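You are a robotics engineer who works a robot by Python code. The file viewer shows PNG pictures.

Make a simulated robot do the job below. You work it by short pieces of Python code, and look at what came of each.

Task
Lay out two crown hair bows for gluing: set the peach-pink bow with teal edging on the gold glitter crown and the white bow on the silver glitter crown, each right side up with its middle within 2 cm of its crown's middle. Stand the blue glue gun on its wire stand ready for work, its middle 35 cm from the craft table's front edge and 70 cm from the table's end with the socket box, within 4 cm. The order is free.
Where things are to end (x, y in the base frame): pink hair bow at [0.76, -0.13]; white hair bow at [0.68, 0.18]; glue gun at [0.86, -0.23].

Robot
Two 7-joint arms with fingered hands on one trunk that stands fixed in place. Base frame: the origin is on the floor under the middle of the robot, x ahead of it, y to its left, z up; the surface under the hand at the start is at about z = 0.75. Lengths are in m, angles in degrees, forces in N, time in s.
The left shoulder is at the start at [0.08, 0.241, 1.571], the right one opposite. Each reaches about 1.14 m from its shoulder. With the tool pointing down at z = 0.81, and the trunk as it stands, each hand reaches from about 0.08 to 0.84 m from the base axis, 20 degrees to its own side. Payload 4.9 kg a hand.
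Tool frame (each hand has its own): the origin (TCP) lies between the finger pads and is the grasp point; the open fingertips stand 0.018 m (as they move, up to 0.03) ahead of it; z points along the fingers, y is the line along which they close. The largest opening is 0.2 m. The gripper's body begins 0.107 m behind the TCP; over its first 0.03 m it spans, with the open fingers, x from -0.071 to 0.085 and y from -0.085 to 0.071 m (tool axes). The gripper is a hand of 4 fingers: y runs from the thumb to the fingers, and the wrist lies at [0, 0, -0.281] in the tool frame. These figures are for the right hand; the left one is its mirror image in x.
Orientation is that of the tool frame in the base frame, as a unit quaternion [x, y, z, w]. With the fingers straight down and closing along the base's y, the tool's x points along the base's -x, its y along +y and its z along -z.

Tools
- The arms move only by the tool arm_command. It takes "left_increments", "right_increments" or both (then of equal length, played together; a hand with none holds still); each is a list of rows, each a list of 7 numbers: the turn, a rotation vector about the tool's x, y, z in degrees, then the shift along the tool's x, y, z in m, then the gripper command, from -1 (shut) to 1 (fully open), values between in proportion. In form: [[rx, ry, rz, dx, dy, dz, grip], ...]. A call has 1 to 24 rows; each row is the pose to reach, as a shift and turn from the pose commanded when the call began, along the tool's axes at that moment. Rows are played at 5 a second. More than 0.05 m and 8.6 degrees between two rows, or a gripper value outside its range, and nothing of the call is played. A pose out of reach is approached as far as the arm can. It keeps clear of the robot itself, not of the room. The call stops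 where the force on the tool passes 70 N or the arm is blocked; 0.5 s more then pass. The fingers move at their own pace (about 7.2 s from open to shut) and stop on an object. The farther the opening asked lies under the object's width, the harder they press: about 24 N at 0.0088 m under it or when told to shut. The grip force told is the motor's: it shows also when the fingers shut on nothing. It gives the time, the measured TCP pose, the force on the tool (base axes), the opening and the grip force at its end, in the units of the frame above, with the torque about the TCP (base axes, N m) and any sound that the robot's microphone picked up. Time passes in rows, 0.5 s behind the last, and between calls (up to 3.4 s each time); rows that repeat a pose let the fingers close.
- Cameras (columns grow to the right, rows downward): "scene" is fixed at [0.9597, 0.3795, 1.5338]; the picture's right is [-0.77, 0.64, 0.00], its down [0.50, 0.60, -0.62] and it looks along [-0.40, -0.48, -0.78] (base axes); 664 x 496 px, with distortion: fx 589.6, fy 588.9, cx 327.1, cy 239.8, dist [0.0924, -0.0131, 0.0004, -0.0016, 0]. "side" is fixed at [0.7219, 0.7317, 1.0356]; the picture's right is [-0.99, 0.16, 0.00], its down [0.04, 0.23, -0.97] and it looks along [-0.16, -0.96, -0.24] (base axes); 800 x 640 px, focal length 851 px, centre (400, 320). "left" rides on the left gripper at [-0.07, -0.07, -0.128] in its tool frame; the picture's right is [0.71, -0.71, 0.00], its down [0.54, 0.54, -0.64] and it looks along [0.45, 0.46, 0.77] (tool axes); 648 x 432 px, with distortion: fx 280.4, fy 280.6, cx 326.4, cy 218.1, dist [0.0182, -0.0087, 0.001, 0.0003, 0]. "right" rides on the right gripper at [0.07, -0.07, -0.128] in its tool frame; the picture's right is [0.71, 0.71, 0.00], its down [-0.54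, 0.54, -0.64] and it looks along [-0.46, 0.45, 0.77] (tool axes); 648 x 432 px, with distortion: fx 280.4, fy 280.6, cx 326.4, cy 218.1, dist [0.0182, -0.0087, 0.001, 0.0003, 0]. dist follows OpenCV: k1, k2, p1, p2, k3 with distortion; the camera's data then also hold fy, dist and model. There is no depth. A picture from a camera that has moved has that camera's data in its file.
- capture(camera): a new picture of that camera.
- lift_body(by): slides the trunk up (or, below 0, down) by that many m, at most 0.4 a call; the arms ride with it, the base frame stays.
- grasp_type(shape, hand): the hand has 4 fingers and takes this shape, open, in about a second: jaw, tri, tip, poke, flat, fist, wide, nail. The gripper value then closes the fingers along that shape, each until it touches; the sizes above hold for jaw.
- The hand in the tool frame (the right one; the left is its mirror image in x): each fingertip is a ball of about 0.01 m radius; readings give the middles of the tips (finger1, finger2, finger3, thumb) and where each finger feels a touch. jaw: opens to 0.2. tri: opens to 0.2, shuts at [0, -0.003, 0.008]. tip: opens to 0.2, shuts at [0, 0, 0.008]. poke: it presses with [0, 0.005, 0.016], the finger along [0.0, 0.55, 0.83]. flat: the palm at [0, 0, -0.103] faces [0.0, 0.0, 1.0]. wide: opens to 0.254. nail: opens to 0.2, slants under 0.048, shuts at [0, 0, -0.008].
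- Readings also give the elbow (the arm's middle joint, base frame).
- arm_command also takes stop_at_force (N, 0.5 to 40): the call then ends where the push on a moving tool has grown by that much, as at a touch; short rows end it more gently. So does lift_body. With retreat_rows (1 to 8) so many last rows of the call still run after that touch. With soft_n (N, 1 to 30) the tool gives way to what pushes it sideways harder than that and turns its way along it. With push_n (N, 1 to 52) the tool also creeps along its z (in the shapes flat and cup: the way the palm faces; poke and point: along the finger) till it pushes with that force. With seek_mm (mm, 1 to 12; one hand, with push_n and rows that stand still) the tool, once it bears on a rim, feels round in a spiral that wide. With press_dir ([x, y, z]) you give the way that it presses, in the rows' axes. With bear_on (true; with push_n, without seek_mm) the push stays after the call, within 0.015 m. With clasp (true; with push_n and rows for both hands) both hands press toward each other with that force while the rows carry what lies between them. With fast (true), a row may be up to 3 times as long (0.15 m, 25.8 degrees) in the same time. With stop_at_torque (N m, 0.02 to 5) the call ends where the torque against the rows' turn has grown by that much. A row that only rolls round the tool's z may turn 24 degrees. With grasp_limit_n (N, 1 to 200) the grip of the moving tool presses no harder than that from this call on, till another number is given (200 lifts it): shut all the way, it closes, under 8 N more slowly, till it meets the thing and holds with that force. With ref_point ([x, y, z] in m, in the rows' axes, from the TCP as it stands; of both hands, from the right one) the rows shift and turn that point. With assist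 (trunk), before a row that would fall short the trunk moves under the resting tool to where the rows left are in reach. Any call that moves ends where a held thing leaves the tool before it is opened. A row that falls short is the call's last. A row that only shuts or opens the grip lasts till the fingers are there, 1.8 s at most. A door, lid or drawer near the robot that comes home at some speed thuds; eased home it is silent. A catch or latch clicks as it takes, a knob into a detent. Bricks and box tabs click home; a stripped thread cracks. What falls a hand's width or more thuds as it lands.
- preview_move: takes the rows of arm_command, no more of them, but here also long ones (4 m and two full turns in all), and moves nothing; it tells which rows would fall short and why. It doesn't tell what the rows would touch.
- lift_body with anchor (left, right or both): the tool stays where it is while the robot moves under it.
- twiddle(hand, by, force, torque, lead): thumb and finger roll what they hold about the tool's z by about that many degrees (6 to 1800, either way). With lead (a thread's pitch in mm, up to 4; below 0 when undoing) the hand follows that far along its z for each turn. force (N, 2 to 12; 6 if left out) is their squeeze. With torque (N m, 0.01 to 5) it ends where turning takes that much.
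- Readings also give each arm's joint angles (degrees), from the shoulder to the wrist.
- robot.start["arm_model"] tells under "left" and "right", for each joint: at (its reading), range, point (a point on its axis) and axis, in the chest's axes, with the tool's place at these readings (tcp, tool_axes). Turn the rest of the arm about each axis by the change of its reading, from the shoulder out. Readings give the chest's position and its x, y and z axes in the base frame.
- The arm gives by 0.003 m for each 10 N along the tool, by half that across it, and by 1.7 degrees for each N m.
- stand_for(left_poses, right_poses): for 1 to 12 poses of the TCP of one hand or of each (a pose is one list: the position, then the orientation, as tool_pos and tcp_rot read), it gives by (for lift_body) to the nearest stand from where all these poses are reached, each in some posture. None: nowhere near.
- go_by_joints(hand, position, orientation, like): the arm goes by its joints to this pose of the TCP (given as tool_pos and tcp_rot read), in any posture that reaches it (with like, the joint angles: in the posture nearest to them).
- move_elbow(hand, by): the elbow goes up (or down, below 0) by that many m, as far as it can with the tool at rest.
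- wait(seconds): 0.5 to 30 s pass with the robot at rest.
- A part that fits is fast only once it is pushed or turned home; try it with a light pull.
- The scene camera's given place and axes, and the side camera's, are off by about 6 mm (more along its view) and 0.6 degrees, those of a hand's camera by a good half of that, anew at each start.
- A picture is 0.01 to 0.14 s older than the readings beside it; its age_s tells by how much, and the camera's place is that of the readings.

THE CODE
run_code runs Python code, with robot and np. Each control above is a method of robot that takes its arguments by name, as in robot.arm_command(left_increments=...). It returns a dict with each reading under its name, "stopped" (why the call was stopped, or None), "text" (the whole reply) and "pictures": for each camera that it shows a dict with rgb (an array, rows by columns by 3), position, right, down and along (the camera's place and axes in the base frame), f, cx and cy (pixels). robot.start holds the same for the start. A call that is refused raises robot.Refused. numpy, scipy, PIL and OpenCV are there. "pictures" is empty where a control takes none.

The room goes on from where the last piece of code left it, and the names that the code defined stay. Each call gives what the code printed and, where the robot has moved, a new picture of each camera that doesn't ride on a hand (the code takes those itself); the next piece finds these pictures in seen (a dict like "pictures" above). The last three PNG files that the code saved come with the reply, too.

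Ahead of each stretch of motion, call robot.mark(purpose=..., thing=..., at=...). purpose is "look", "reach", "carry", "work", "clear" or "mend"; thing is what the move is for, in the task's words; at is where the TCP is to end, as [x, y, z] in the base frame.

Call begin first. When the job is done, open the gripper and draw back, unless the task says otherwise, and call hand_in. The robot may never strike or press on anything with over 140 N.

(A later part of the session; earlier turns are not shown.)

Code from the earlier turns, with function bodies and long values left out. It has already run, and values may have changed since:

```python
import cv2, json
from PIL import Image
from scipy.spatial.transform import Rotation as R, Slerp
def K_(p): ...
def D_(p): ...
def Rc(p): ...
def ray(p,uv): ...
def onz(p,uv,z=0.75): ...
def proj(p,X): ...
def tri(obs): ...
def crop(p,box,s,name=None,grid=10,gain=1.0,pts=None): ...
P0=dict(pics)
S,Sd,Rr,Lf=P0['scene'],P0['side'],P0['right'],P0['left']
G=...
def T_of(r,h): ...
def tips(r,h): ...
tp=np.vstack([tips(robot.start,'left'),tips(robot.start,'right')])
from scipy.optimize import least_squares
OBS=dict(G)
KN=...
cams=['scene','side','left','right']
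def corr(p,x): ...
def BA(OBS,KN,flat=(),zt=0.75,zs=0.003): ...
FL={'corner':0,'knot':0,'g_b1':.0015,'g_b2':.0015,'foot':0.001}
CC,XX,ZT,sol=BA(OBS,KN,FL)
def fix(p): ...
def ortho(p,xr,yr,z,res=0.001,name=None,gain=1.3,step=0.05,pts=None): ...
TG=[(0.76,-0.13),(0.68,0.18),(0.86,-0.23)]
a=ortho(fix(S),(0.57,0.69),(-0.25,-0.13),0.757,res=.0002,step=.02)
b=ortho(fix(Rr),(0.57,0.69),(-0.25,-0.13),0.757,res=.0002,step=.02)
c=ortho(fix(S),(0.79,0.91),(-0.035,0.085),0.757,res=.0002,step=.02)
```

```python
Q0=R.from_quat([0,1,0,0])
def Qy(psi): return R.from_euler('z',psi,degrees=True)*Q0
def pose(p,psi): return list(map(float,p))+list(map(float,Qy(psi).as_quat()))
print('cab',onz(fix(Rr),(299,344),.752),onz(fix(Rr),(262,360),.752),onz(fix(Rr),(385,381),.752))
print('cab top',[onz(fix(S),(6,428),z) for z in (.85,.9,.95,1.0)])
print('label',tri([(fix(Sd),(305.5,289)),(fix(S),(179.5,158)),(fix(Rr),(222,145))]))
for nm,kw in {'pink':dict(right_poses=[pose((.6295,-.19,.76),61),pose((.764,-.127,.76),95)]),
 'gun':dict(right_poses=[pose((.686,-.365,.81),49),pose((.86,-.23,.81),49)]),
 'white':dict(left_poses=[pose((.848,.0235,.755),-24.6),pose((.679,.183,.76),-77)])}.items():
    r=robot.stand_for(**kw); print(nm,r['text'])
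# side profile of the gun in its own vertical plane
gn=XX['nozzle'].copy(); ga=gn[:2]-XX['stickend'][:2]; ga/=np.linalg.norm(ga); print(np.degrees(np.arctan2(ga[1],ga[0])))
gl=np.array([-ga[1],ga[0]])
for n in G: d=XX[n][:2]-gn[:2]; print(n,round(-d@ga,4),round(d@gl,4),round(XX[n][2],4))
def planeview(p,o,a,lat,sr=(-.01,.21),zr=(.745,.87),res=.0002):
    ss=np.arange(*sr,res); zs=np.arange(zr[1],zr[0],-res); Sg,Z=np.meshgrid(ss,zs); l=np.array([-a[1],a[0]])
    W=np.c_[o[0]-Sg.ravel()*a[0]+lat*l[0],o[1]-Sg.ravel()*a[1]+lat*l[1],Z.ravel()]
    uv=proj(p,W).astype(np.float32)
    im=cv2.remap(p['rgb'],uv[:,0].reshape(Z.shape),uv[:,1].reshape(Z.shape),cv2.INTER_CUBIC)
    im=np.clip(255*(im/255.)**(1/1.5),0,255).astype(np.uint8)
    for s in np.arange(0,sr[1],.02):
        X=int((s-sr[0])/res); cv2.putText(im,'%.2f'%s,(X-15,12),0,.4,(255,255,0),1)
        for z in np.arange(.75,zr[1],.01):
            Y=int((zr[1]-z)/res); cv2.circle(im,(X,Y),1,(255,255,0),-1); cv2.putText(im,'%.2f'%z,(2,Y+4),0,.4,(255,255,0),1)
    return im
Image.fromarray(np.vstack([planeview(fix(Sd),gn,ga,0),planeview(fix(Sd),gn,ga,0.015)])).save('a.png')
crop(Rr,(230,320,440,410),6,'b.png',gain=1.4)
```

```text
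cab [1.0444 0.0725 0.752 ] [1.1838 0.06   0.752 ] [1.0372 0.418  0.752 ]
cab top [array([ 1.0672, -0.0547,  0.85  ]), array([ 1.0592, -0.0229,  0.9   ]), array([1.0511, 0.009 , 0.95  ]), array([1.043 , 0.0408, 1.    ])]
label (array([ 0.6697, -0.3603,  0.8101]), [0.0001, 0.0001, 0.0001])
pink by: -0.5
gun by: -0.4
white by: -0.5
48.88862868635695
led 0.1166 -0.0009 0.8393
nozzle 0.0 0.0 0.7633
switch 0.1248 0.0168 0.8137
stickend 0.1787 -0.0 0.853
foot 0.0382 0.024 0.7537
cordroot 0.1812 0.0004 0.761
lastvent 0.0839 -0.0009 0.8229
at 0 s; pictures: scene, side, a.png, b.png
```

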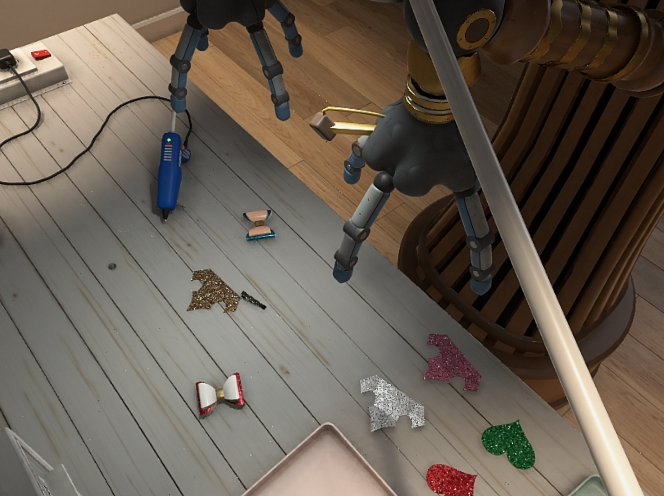

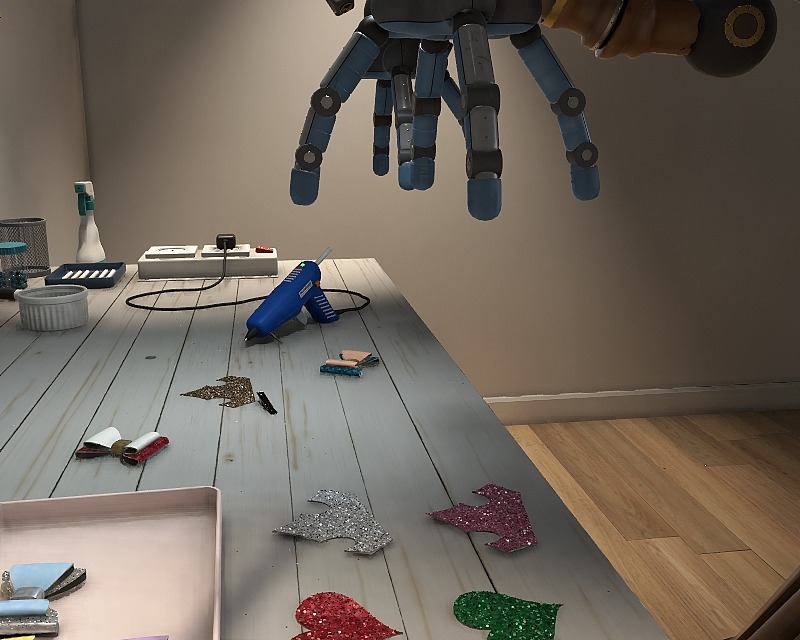

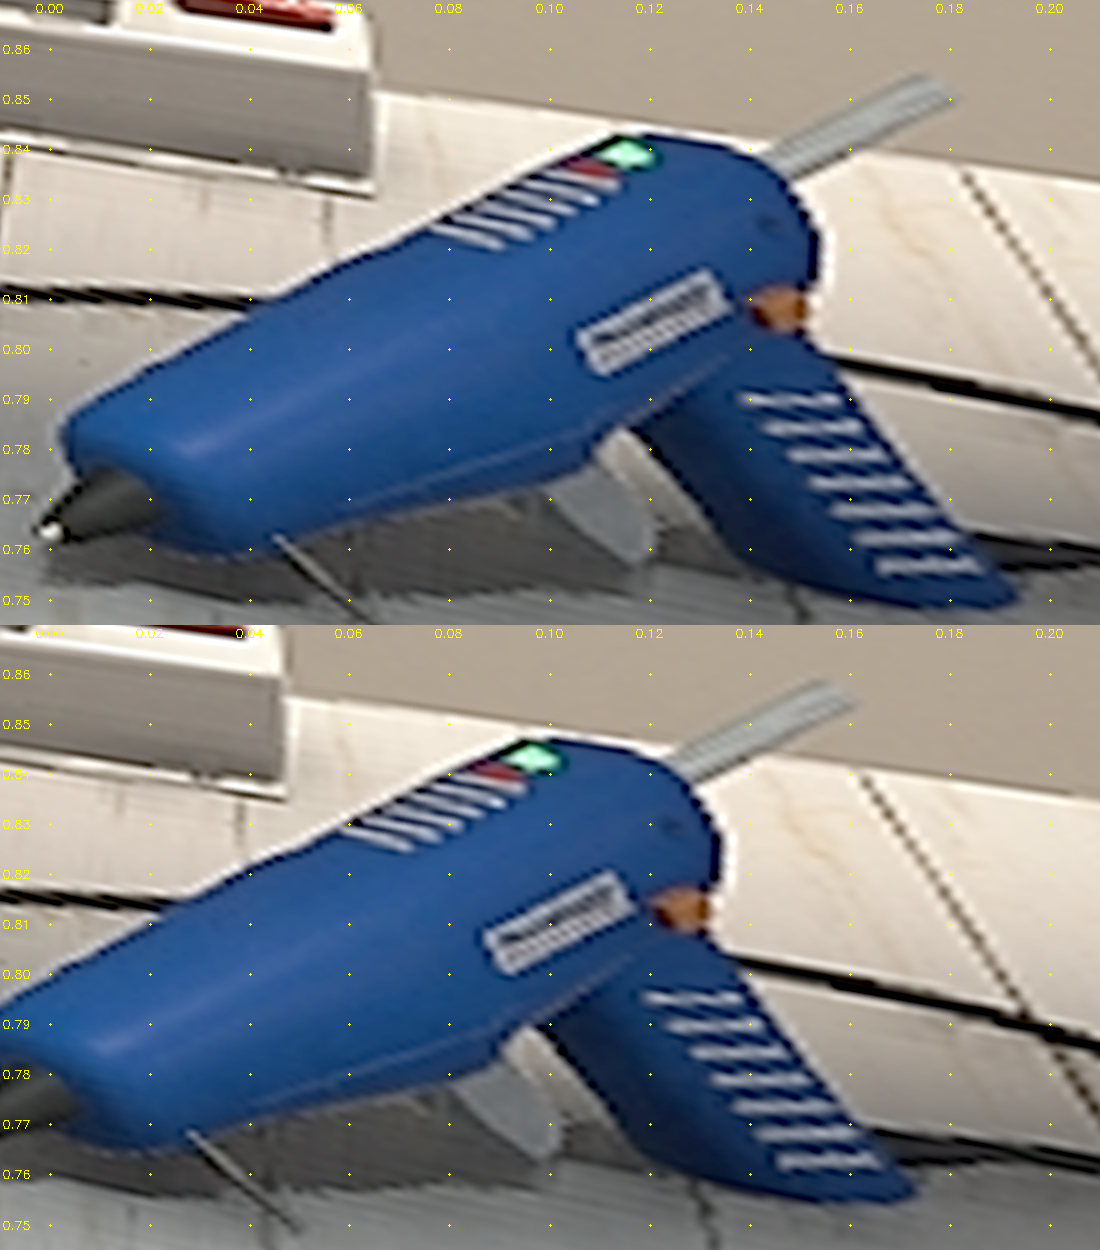

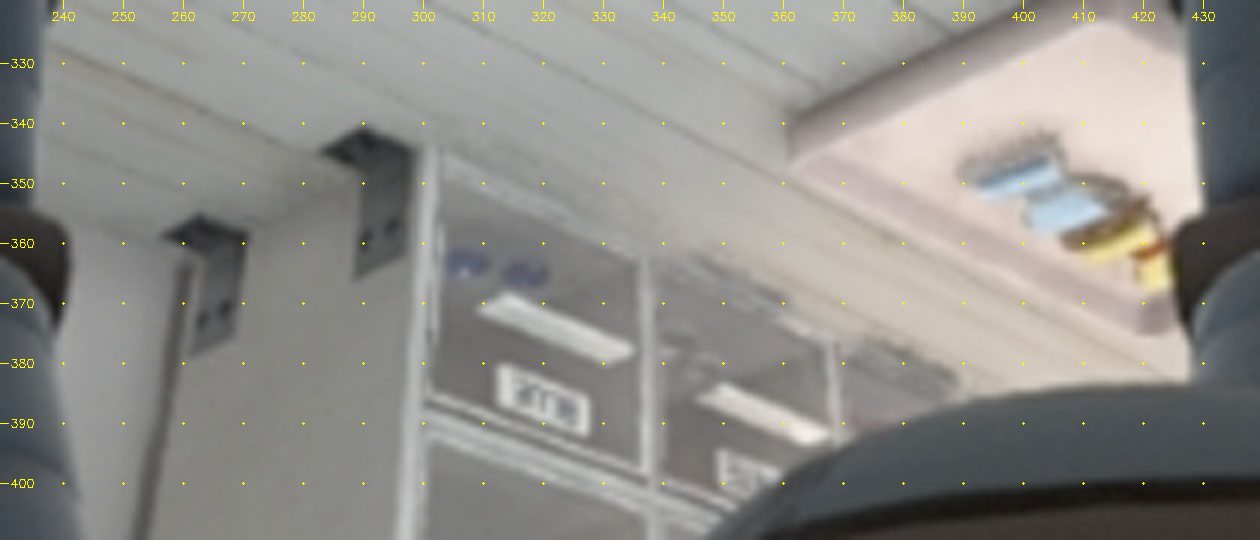

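```python
AM=robot.start['arm_model']
CH0=np.array(robot.start['chest position']); CA=np.array(robot.start['chest axes'])
def fk(h,q,dz=0.):
    m=AM[h]; Rt=np.eye(3); t=np.zeros(3); J=[]
    for i in range(7):
        a=np.array(m['axis'][i]);a=a/np.linalg.norm(a); p=np.array(m['point'][i])
        J.append(Rt@p+t)
        Ri=R.from_rotvec(a*np.radians(q[i]-m['at'][i])).as_matrix()
        t=Rt@(p-Ri@p)+t; Rt=Rt@Ri
    P=Rt@np.array(m['tcp'])+t; O=Rt@np.array(m['tool_axes']).T
    c=CH0+[0,0,dz]
    return c+CA.T@P, CA.T@O, c+np.array(J)@CA
def ik(h,p,Q,dz,q0=None,w=1e-4):
    m=AM[h]; q0=np.array(m['at'] if q0 is None else q0,float); lo,hi=np.array(m['range']).T
    def f(q):
        P,O,_=fk(h,q,dz); return np.r_[P-p,0.3*(R.from_matrix(O)*Q.inv()).as_rotvec(),w*np.radians(q-q0)]
    s=least_squares(f,np.clip(q0,lo+1.1,hi-1.1),bounds=(lo+1,hi-1),x_scale=50,xtol=1e-10,ftol=1e-12,gtol=1e-14,max_nfev=80)
    return s.x,np.linalg.norm(s.fun[:6]),fk(h,s.x,dz)[2]
print(fk('left',AM['left']['at'])[0])
KP={'pinkpick':('right',(.6295,-.19,.755),61),'pinkplace':('right',(.764,-.127,.757),95),'gunpick':('right',(.686,-.365,.812),49),'gunpickhi':('right',(.686,-.365,.89),49),'gunplace':('right',(.86,-.23,.812),49),'wpick':('left',(.848,.0235,.755),-24.6),'wplace':('left',(.679,.183,.757),-77),'wplacehi':('left',(.679,.183,.9),-77),'lstart':('left',(.58,.094,.984),0),'rstart':('right',(.562,-.304,.969),0)}
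for dz in (0,-.1,-.2,-.3,-.4):
    print('dz',dz)
    for k,(h,p,psi) in KP.items():
        q,e,J=ik(h,np.array(p),Qy(psi),dz,w=2e-3); print('  ',k,np.round(q),round(e,4),np.round(J[3],2))
```

```text
[0.5773 0.0938 0.9871]
dz 0
   pinkpick [   1.   15.   -8.   65.    2.  -80. -144.] 0.0 [ 0.23 -0.24  1.15]
   pinkplace [  -5.   48.  -40.   12.   34.  -56. -171.] 0.0086 [ 0.43 -0.18  1.29]
   gunpick [  14.   23.   -4.   61.    1.  -84. -150.] 0.0 [ 0.29 -0.29  1.18]
   gunpickhi [  14.   22.   -4.   74.    1.  -96. -150.] 0.0 [ 0.28 -0.29  1.17]
   gunplace [   1.   52.  -12.   11.   11.  -59. -137.] 0.0403 [ 0.46 -0.24  1.33]
   wpick [-16.  49.  -3.  11.   3. -52.  82.] 0.0786 [0.43 0.14 1.31]
   wplace [  3.  23. -16.  54.   6. -76.  23.] 0.0 [0.29 0.24 1.18]
   wplacehi [  5.  20. -15.  79.   5. -98.  23.] 0.0 [0.27 0.25 1.16]
   lstart [ -11.   11.   -6.  102.    1. -113.  108.] 0.0 [0.2  0.21 1.14]
   rstart [   5.    6.    3.  106.   -0. -112.  -98.] 0.0 [ 0.17 -0.25  1.13]
dz -0.1
   pinkpick [   1.   13.   -8.   82.    2.  -95. -144.] 0.0 [ 0.22 -0.24  1.04]
   pinkplace [  -2.   35.  -16.   49.    9.  -83. -171.] 0.0001 [ 0.37 -0.22  1.13]
   gunpick [  14.   22.   -4.   77.    1.  -99. -150.] 0.0 [ 0.28 -0.29  1.07]
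   gunpickhi [  15.   23.   -5.   86.    2. -109. -149.] 0.0 [ 0.29 -0.29  1.08]
   gunplace [  -1.   58.   -1.   13.    1.  -70. -138.] 0.0022 [ 0.48 -0.23  1.27]
   wpick [-16.  55.  -3.  11.   3. -62.  82.] 0.0353 [0.46 0.13 1.25]
   wplace [  5.  20. -15.  73.   5. -92.  22.] 0.0 [0.27 0.25 1.06]
   wplacehi [   7.   22.  -17.   90.    7. -111.   24.] 0.0 [0.29 0.26 1.07]
   lstart [  39.   38.  -76.  110.   41. -114.  143.] 0.0001 [0.33 0.39 1.13]
   rstart [ -55.   36.   83.  115.  -39. -114. -135.] 0.0001 [ 0.27 -0.05  1.11]
dz -0.2
   pinkpick [   2.   14.   -9.   94.    2. -108. -144.] 0.0 [ 0.23 -0.24  0.95]
   pinkplace [  -0.   34.  -16.   65.    9.  -98. -170.] 0.0 [ 0.36 -0.23  1.02]
   gunpick [  15.   24.   -5.   88.    2. -112. -149.] 0.0 [ 0.29 -0.29  0.98]
   gunpickhi [  48.   38.  -54.   93.   33. -114. -125.] 0.0001 [ 0.3  -0.44  1.03]
   gunplace [   1.   49.   -6.   44.    4.  -93. -137.] 0.0001 [ 0.45 -0.24  1.11]
   wpick [-15.  61.  -5.  13.   5. -74.  82.] 0.0015 [0.48 0.13 1.19]
   wplace [   6.   21.  -16.   86.    6. -105.   23.] 0.0 [0.28 0.25 0.97]
   wplacehi [  36.   40.  -61.   97.   38. -114.   49.] 0.0 [0.35 0.39 1.04]
   lstart [  38.   54.  -78.  115.   60. -114.  157.] 0.0 [0.4  0.43 1.12]
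   rstart [ -51.   52.   82.  120.  -59. -114. -150.] 0.0 [0.34 0.01 1.1 ]
dz -0.3
   pinkpick [  43.   32.  -65.  103.   32. -114. -118.] 0.0001 [ 0.29 -0.38  0.9 ]
   pinkplace [   2.   36.  -18.   75.   11. -110. -168.] 0.0 [ 0.38 -0.24  0.93]
   gunpick [  51.   42.  -59.   95.   39. -114. -121.] 0.0001 [ 0.31 -0.46  0.95]
   gunpickhi [  54.   54.  -66.   98.   55. -114. -110.] 0.0 [ 0.33 -0.52  1.02]
   gunplace [   2.   51.   -7.   55.    5. -106. -136.] 0.0 [ 0.45 -0.25  1.02]
   wpick [-13.  53.  -8.  42.   6. -95.  84.] 0.0001 [0.45 0.15 1.04]
   wplace [  29.   31.  -49.   94.   26. -114.   39.] 0.0001 [0.32 0.34 0.9 ]
   wplacehi [  39.   56.  -69.  102.   58. -114.   62.] 0.0 [0.4  0.45 1.03]
   lstart [  36.   67.  -74.  117.   75. -114.  165.] 0.0 [0.44 0.45 1.11]
   rstart [ -48.   65.   76.  123.  -75. -114. -159.] 0.0 [0.39 0.04 1.09]
dz -0.4
   pinkpick [  46.   50.  -74.  109.   53. -114. -102.] 0.0 [ 0.35 -0.46  0.89]
   pinkplace [  19.   49.  -48.   82.   38. -114. -151.] 0.0 [ 0.43 -0.33  0.9 ]
   gunpick [  54.   58.  -67.   99.   58. -114. -108.] 0.0 [ 0.34 -0.53  0.94]
   gunpickhi [  55.   68.  -68.  100.   70. -114. -103.] 0.0 [ 0.35 -0.56  1.02]
   gunplace [  11.   57.  -24.   61.   22. -114. -127.] 0.0001 [ 0.47 -0.3   0.96]
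   wpick [ -12.   56.   -8.   52.    7. -107.   85.] 0.0 [0.46 0.15 0.95]
   wplace [  39.   50.  -67.  100.   50. -114.   57.] 0.0 [0.38 0.43 0.89]
   wplacehi [  39.   69.  -69.  103.   72. -114.   69.] 0.0 [0.43 0.48 1.02]
   lstart [  34.   79.  -69.  116.   88. -114.  169.] 0.0 [0.47 0.46 1.1 ]
   rstart [ -46.   77.   70.  122.  -89. -114. -163.] 0.0 [0.41 0.05 1.08]
at 0 s; pictures: none, as the robot has not moved
```

```python
CMD={h:(np.array(robot.start[h+'_tool_pos']),Q0) for h in('left','right')}
def row(h,p,Q,g,base=None):
    p0,Qb=base or CMD[h]
    return [*map(float,(Qb.inv()*Q).as_rotvec(degrees=True)),*map(float,Qb.inv().apply(np.array(p)-p0)),float(g)]
def pv(h,L): 
    r=robot.preview_move(**{h+'_increments':[row(h,p,Qy(ps),1) for p,ps in L]}); print(r['text']); return r
r=pv('right',[((.6295,-.19,.85),61),((.6295,-.19,.757),61),((.6295,-.19,.82),61),((.764,-.127,.82),92),((.764,-.127,.76),92)])
print(r.keys())
r=pv('right',[((.6295,-.19,.85),-119),((.6295,-.19,.757),-119),((.6295,-.19,.82),-119),((.764,-.127,.82),-85),((.764,-.127,.76),-85)])
r=pv('left',[((.80,.035,.95),-24.6),((.848,.0235,.9),-24.6),((.848,.0235,.757),-24.6)])
for z in (.76,.78,.81): print(z,robot.stand_for(right_poses=[pose((.6295,-.19,z),61)])['text'],robot.stand_for(right_poses=[pose((.764,-.127,z),95)])['text'],robot.stand_for(left_poses=[pose((.848,.0235,z),-24.6)])['text'],robot.stand_for(right_poses=[pose((.86,-.23,z),49)])['text'])
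```

```text
right hand would fall short: row 5 (row 5: joint 7 at its end (1 is at the shoulder); short by 0.012 m and 0.0 degrees; the last pose is in reach with the trunk moved by -0.15 m; with assist the robot looks for a place from which the rows are in reach)
right fingertips at the last pose, as now bent (base frame): [[0.768, -0.235, 0.753], [0.655, -0.13, 0.753], [0.76, -0.017, 0.753], [0.874, -0.122, 0.753]]
dict_keys(['stopped', 'text', 'right hand would fall short', 'right fingertips at the last pose, as now bent (base frame)', 'pictures'])
right hand would fall short: row 5 (row 5: the arm is stretched; short by 0.012 m and 0.0 degrees; the last pose is in reach with the trunk moved by -0.15 m; with assist the robot looks for a place from which the rows are in reach)
right fingertips at the last pose, as now bent (base frame): [[0.754, -0.017, 0.753], [0.873, -0.116, 0.753], [0.773, -0.234, 0.753], [0.654, -0.135, 0.753]]
left hand would fall short: row 2, 3 (row 2: the arm is stretched; short by 0.025 m and 0.0 degrees; the last pose is in reach with the trunk moved by -0.2 m; with assist the robot looks for a place from which the rows are in reach)
left fingertips at the last pose, as now bent (base frame): [[0.947, -0.023, 0.75], [0.893, 0.123, 0.75], [0.747, 0.068, 0.75], [0.801, -0.077, 0.75]]
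0.76 by: -0.2 by: -0.5 by: -0.5 by: -0.5
0.78 by: -0.1 by: -0.5 by: -0.5 by: -0.5
0.81 by: -0.1 by: -0.4 by: -0.4 by: -0.4
at 0 s; pictures: scene, side
```

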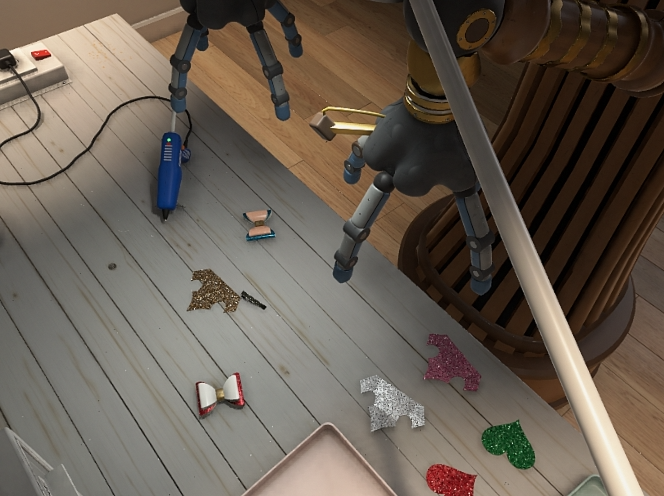

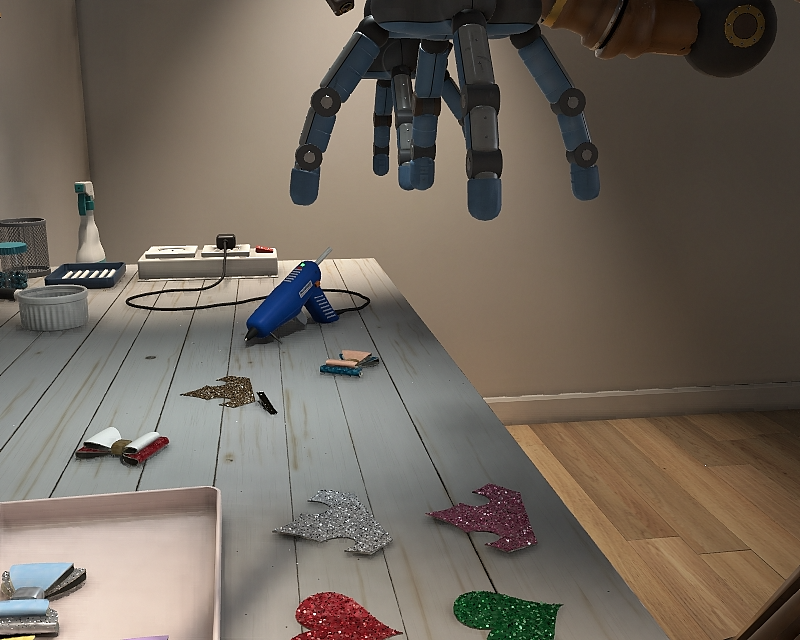

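```python
LAST=robot.start
def show(r,hs=('right',)):
    global LAST; LAST=r
    print('t',r['t'],'stopped',r['stopped'],'chest',r.get('chest position'))
    for h in hs:
        p,Q=T_of(r,h); print(' ',h,p,'ypr',np.round((Q*Q0.inv()).as_euler('ZYX',degrees=True),2),'F',r[h+'_force'],'T',r[h+'_wrist_torque'],'w',r[h+'_grip_width'],'ff',r[h+'_finger_force'])
        print('   tips',r[h+'_fingertips'],'q',r[h+'_joint angles'],'elbow',r[h+'_elbow'])
    for k in r:
        if k not in robot.start: print('  +',k,r[k])
def cur(h):
    p,Q=T_of(LAST,h); return p,Q,(Q*Q0.inv()).as_euler('ZYX',degrees=True)[0]
def gv(w): return float(np.clip(w/0.1-1,-1,1))
def bez(P,t):
    P=np.array(P,float)
    while len(P)>1: P=P[:-1]*(1-t)+P[1:]*t
    return P[0]
def ease(t): return 0.7*(3*t*t-2*t**3)+0.3*t
def path(h,ctrl,n):
    p,Q,ps=cur(h); P=[[*p,ps]]+[list(c) for c in ctrl]
    return [bez(P,ease((i+1)/n)) for i in range(n)]
def rows(h,W,g):
    p,Q,_=cur(h); gs=g if hasattr(g,'__len__') else [g]*len(W)
    out=[row(h,w[:3],Qy(w[3]),gg,(p,Q)) for w,gg in zip(W,gs)]
    A=np.vstack([np.zeros(7),out]); d=np.diff(A,axis=0)
    assert np.linalg.norm(d[:,:3],axis=1).max()<8.55 and np.linalg.norm(d[:,3:6],axis=1).max()<0.0498,(np.linalg.norm(d[:,:3],axis=1).max(),np.linalg.norm(d[:,3:6],axis=1).max())
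    return out
def go(h,W,g,**kw):
    r=robot.arm_command(**{h+'_increments':rows(h,W,g)},**kw); show(r,(h,)); return r
def cap(c):
    p=robot.capture(camera=c)['pictures'][c]; p['cam']=c; return p
PK=np.array([0.6295,-0.190])
robot.mark(purpose='reach',thing='pink hair bow',at=[0.6295,-0.190,0.758])
show(robot.grasp_type(shape='nail',hand='right'))
r=go('right',path('right',[(*PK,0.969,61)],12),gv(0.042))
r=robot.lift_body(by=-0.15); show(r,('left','right'))
R1=cap('right'); Image.fromarray(R1['rgb']).resize((1296,864),Image.LANCZOS).save('r.png')
```

```text
t 0.9 stopped None chest [0.0055, 0.0002, 1.5711]
  right [ 0.5623 -0.3041  0.9688] ypr [-0.11  0.11  0.11] F [-0.4, 0.7, 0.3] T [0.01, 0.02, 0.03] w 0.1998 ff 0.1
   tips [[0.1436, -0.0003, -0.0108], [0.0002, 0.1091, 0.0087], [-0.1446, 0.0002, -0.0117], [-0.0008, -0.11, 0.0081]] q [4.7, 5.9, 2.9, 106.9, -0.3, -112.7, -97.7] elbow [0.1643, -0.2497, 1.128]
t 4.5 stopped None chest [0.0059, 0.0007, 1.5711]
  right [ 0.6286 -0.1877  0.9696] ypr [61.18  0.08 -0.35] F [-0.5, 0.2, 0.4] T [0.0, -0.01, 0.0] w 0.0404 ff 0.1
   tips [[0.1467, 0.0002, -0.0138], [0.0001, 0.0305, -0.0078], [-0.146, 0.0001, -0.0131], [-0.0002, -0.031, -0.0084]] q [1.2, 13.7, -8.3, 97.1, 1.7, -110.2, -143.8] elbow [0.2243, -0.2364, 1.1482]
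  + right joints allow a turn about the tool's z of [330.0, -30.0]
t 6.9 stopped None chest [0.0056, -0.0006, 1.4217]
  left [0.5806 0.0929 0.8353] ypr [0.   0.11 0.  ] F [-0.3, 0.0, 0.3] T [0.02, -0.02, -0.01] w 0.1998 ff 0.0
   tips [[-0.1101, 0.0002, 0.0077], [0.0007, 0.1101, 0.0085], [0.1102, 0.0, 0.008], [0.0, -0.11, 0.0087]] q [-11.5, 10.7, -5.9, 103.1, 1.1, -113.7, 107.7] elbow [0.2017, 0.2108, 0.9899]
  right [ 0.6293 -0.1878  0.8187] ypr [61.18  0.08 -0.35] F [0.6, 0.2, -0.1] T [-0.01, 0.0, -0.01] w 0.0411 ff 0.0
   tips [[0.1467, 0.0002, -0.0138], [-0.0003, 0.0316, -0.008], [-0.146, 0.0001, -0.0131], [0.0004, -0.0294, -0.0077]] q [0.7, 13.7, -7.7, 97.0, 1.6, -110.3, -143.9] elbow [0.2245, -0.2371, 0.9971]
at 7 s; pictures: scene, side, r.png
```

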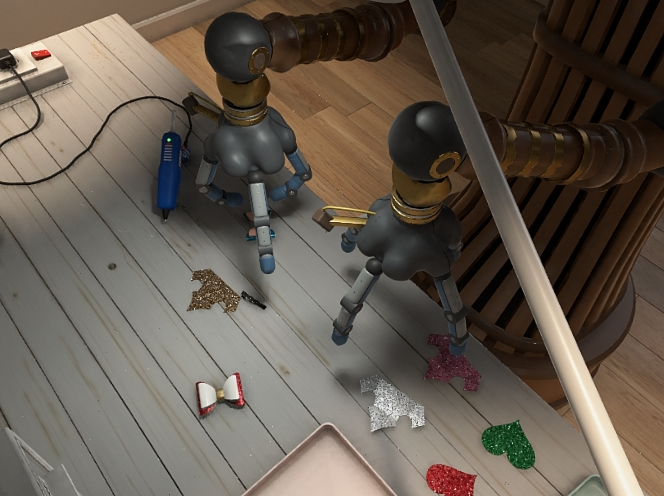

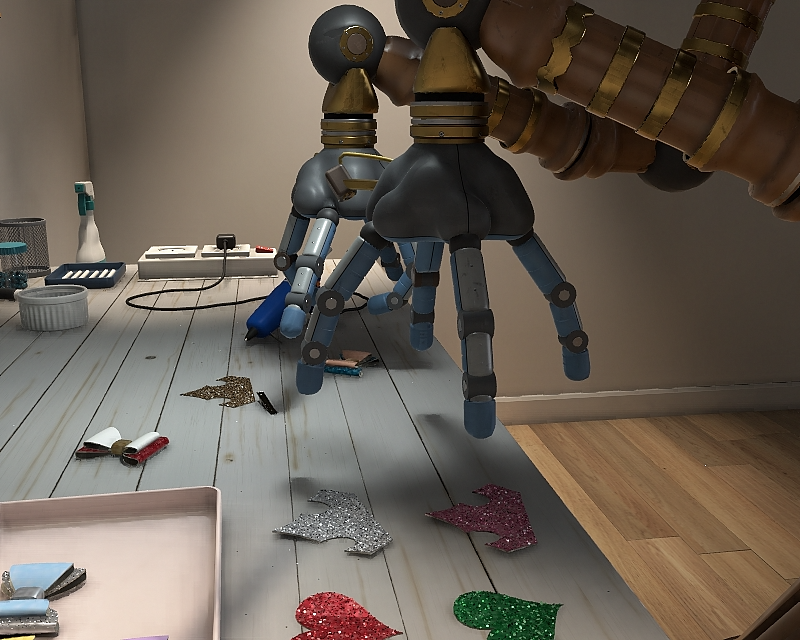

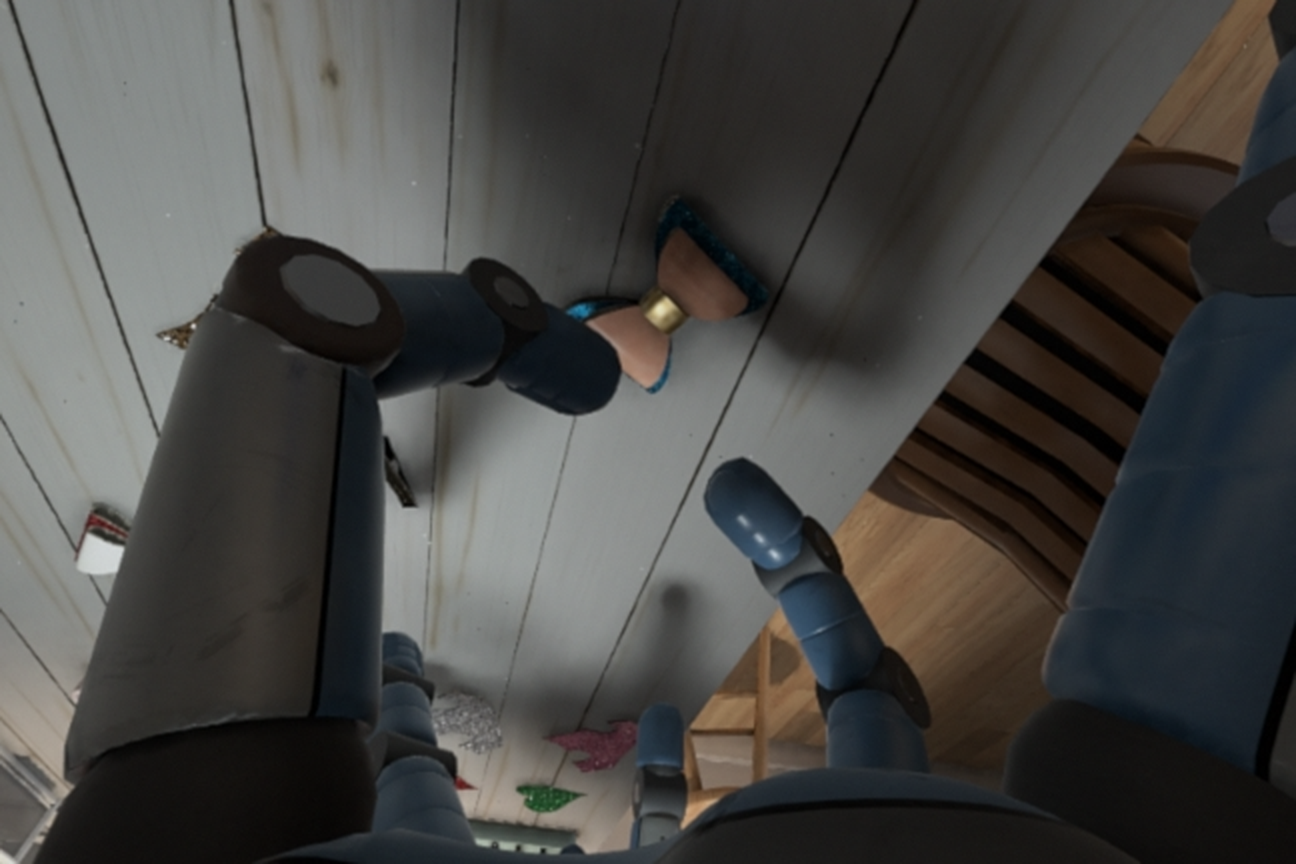

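```python
a=ortho(fix(R1),(0.57,0.69),(-0.25,-0.13),0.757,res=.0002,step=.02,gain=1.8,pts=[PK]); b=ortho(fix(R1),(0.57,0.69),(-0.25,-0.13),0.762,res=.0002,step=.02,gain=1.8,pts=[PK])
Image.fromarray(np.hstack([a,b])).save('a.png')
crop(R1,(230,80,440,300),5,'b.png',gain=1.8)
Sd1=cap('side'); crop(Sd1,(260,230,440,390),6,'c.png',gain=1.8)
print(tri([(fix(R1),(331.5,155)),(fix(S),(258.8,222.5)),(fix(Sd),(351.5,359))]))
print(proj(fix(R1),[XX['g_tip']]), tips(LAST,'right'))
```

```text
(array([ 0.6276, -0.1916,  0.7608]), [0.0006, 0.001, 0.0008])
[[ 75.3261 168.1979]] [[ 0.5583 -0.3162  0.8327]
 [ 0.6017 -0.1723  0.8265]
 [ 0.6995 -0.0598  0.8316]
 [ 0.6548 -0.2023  0.8266]]
at 7 s; pictures: a.png, b.png, c.png
```

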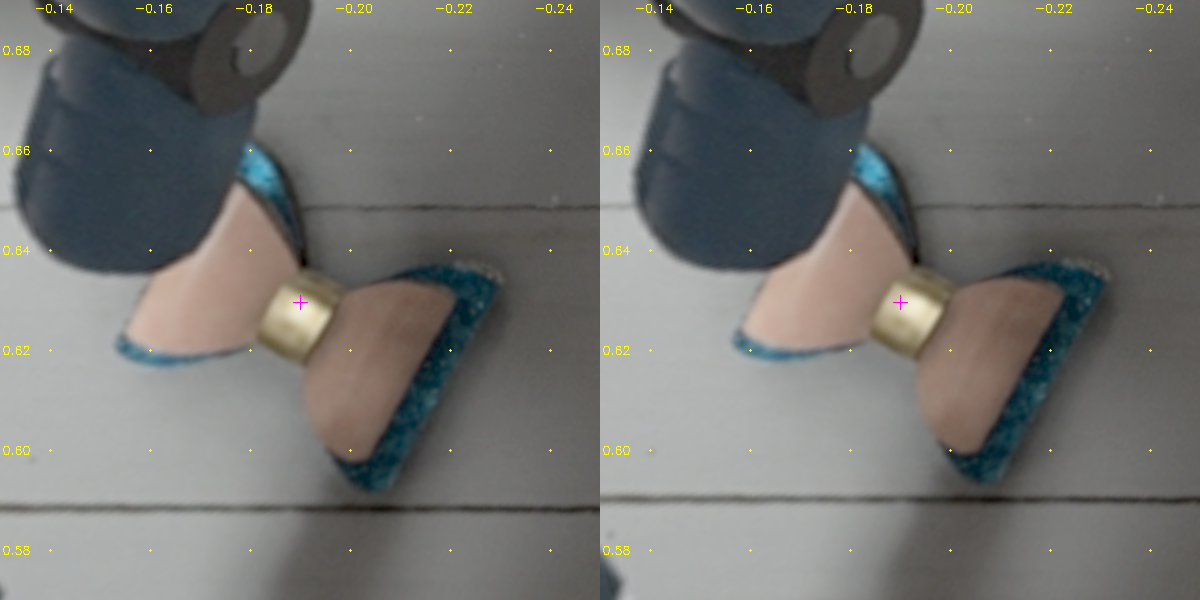

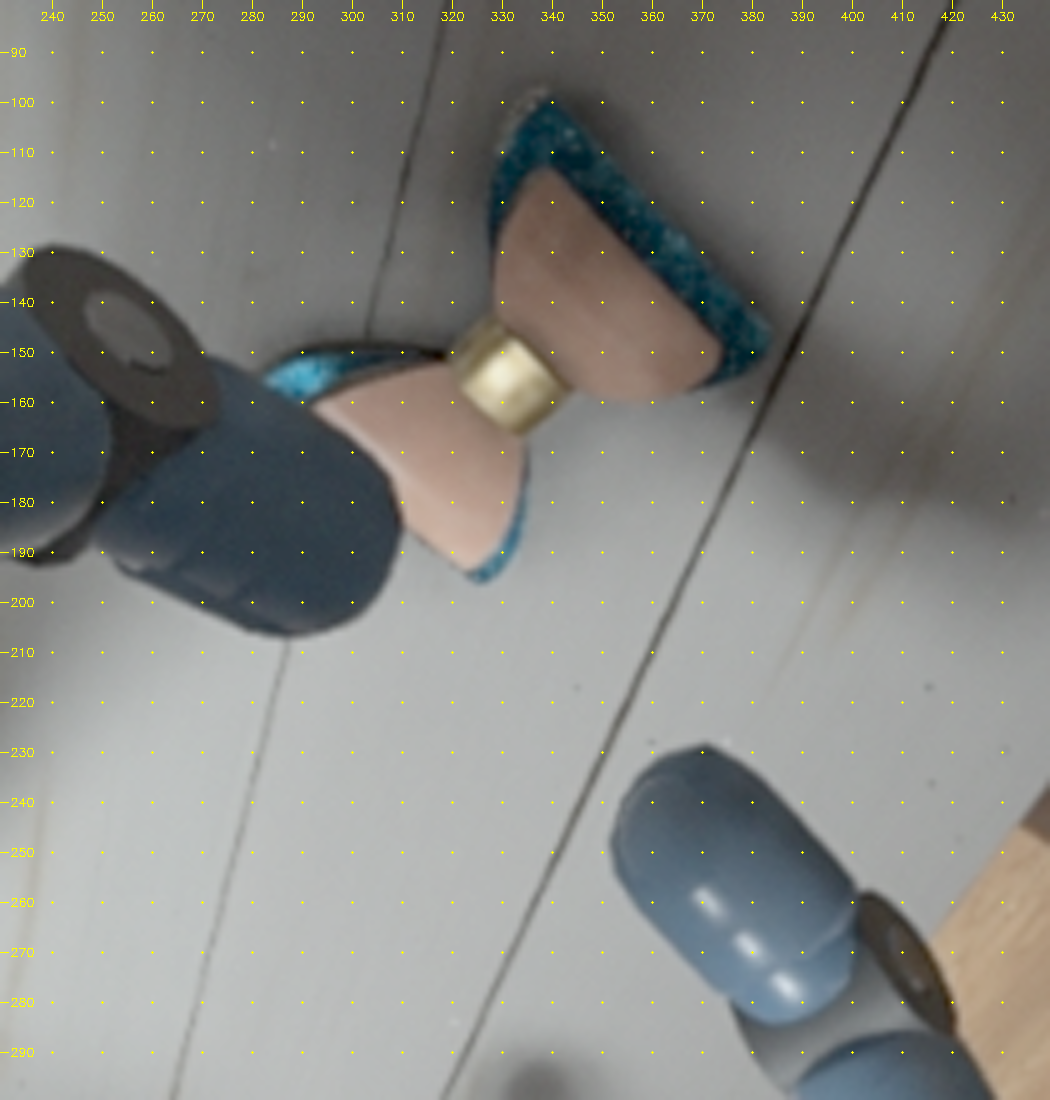

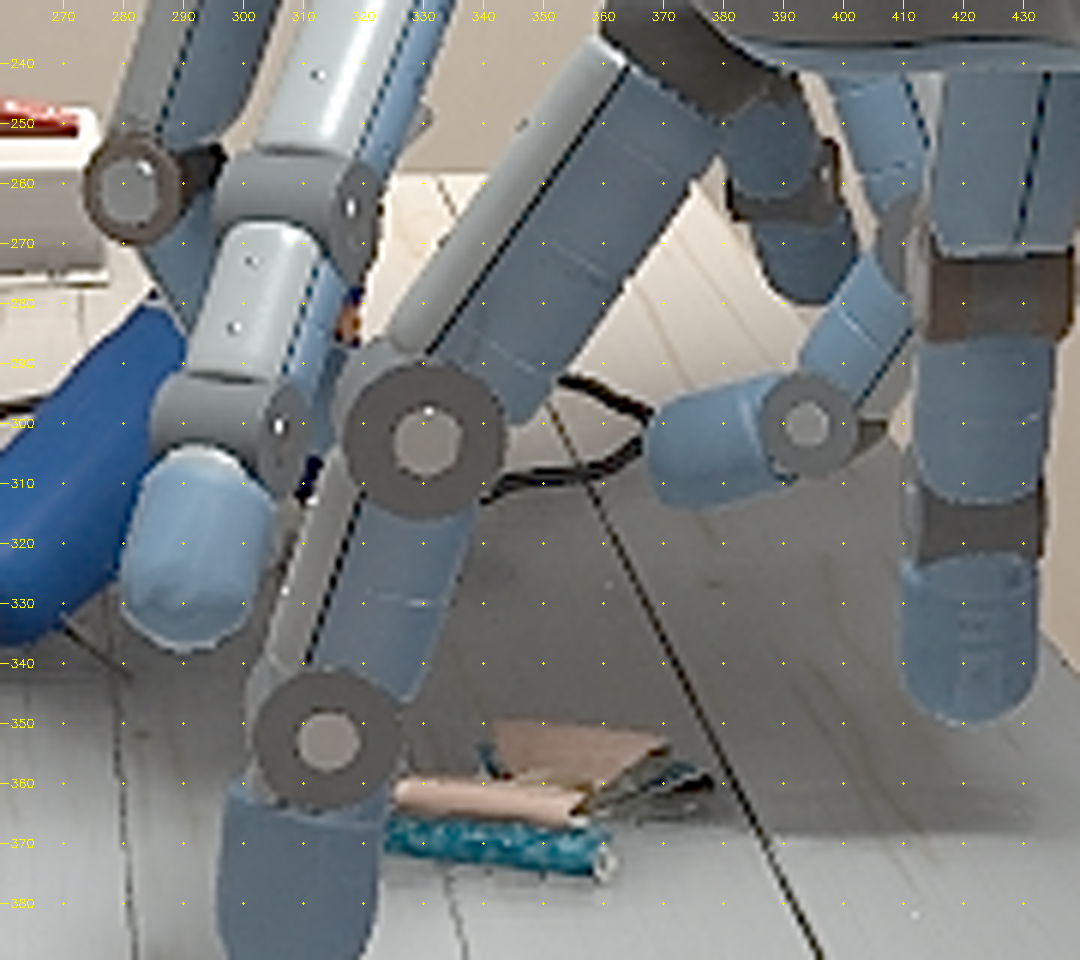

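```python
PK=np.array([0.6275,-0.1903])
W=path('right',[(*PK,0.79,62),(*PK,0.760,62)],6)+[(*PK,z,62) for z in (0.7585,0.757,0.756,0.755,0.754,0.753)]
r=go('right',W,gv(0.042),stop_at_force=2.5)
print(r['text'])
R2=cap('right'); crop(R2,(220,110,440,320),5,'b.png',gain=1.8)
```

```text
t 10.7 stopped None chest [0.0058, -0.0006, 1.4216]
  right [ 0.6259 -0.1909  0.7525] ypr [61.59  0.02  0.41] F [0.0, 0.3, 0.4] T [0.02, 0.03, -0.01] w 0.0411 ff 0.1
   tips [[0.1467, 0.0002, -0.0138], [-0.0003, 0.0316, -0.008], [-0.146, 0.0001, -0.0131], [0.0004, -0.0294, -0.0077]] q [1.2, 12.3, -7.8, 89.7, 1.8, -102.0, -144.9] elbow [0.2157, -0.2397, 0.9912]
  + right joints allow a turn about the tool's z of [330.0, -30.0]
t: 10.7
left_tool_pos: [0.5794, 0.0928, 0.8342]
left_tcp_rot: [0.0, 1.0, 0.0, -0.001]
left_force: [0.4, -0.4, -0.2]
left_wrist_torque: [0.01, 0.02, 0.01]
left_grip_width: 0.1998
left_finger_force: 0.0
left_shape: jaw
left_fingertips: [[-0.1101, 0.0002, 0.0077], [0.0007, 0.1101, 0.0085], [0.1102, 0.0, 0.008], [0.0, -0.11, 0.0087]]
left_joint angles: [-11.5, 10.7, -5.8, 103.1, 1.1, -113.6, 107.7]
left_elbow: [0.2017, 0.2108, 0.9899]
right_tool_pos: [0.6259, -0.1909, 0.7525]
right_tcp_rot: [-0.512, 0.859, 0.003, -0.002]
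right_force: [0.0, 0.3, 0.4]
right_wrist_torque: [0.02, 0.03, -0.01]
right_grip_width: 0.0411
right_finger_force: 0.1
right_shape: nail
right_fingertips: [[0.1467, 0.0002, -0.0138], [-0.0003, 0.0316, -0.008], [-0.146, 0.0001, -0.0131], [0.0004, -0.0294, -0.0077]]
right_joint angles: [1.2, 12.3, -7.8, 89.7, 1.8, -102.0, -144.9]
right_elbow: [0.2157, -0.2397, 0.9912]
right joints allow a turn about the tool's z of: [330.0, -30.0]
trunk travel left (down, up): [-0.438, 0.402]
chest position: [0.0058, -0.0006, 1.4216]
chest axes: [[1.0, 0.0, -0.0036], [0.0, 1.0, 0.0003], [0.0036, -0.0003, 1.0]]
at 11 s; pictures: scene, side, b.png
```

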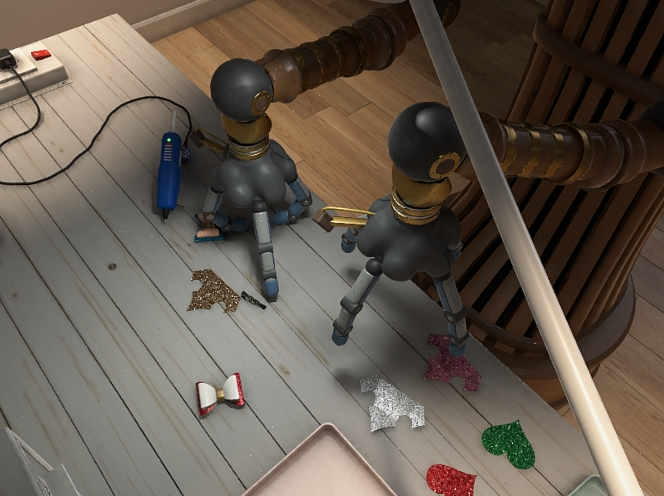

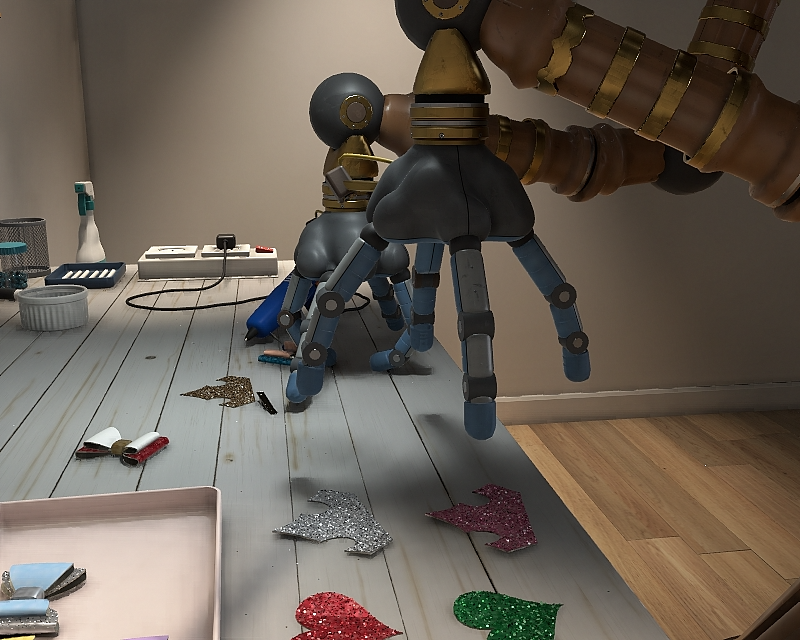

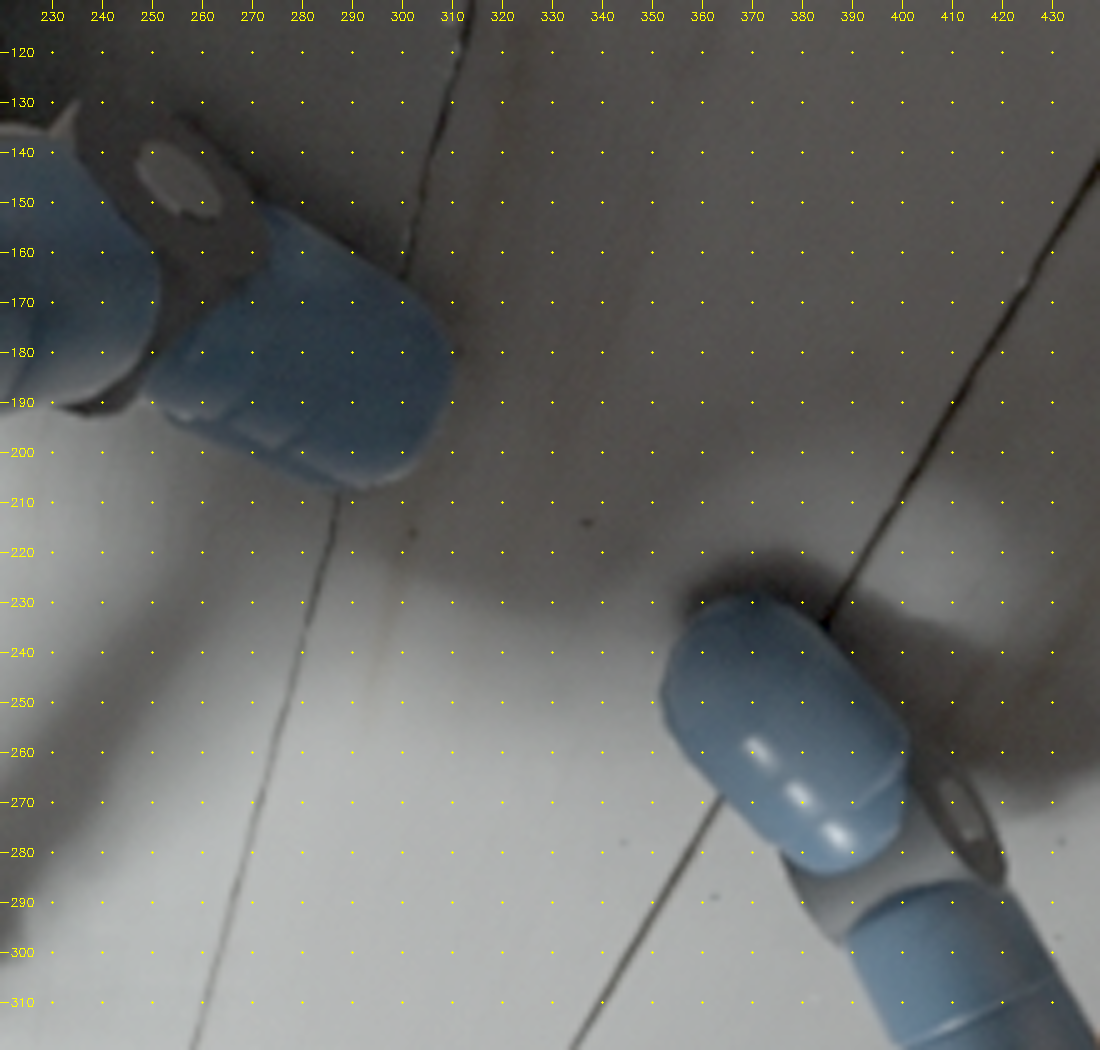

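```python
S2=cap('scene');Sd2=cap('side')
a=crop(S2,(170,190,270,270),9,gain=1.8); b=crop(Sd2,(230,310,330,390),9,gain=1.8)
Image.fromarray(np.hstack([a,b])).save('a.png')
ortho(fix(S2),(0.58,0.84),(-0.34,-0.04),0.757,res=.0003,step=.02,gain=1.8,name='b.png')
crop(R2,(0,0,648,432),2,'c.png',gain=1.8,grid=50)
```

```text
at 11 s; pictures: a.png, b.png, c.png
```

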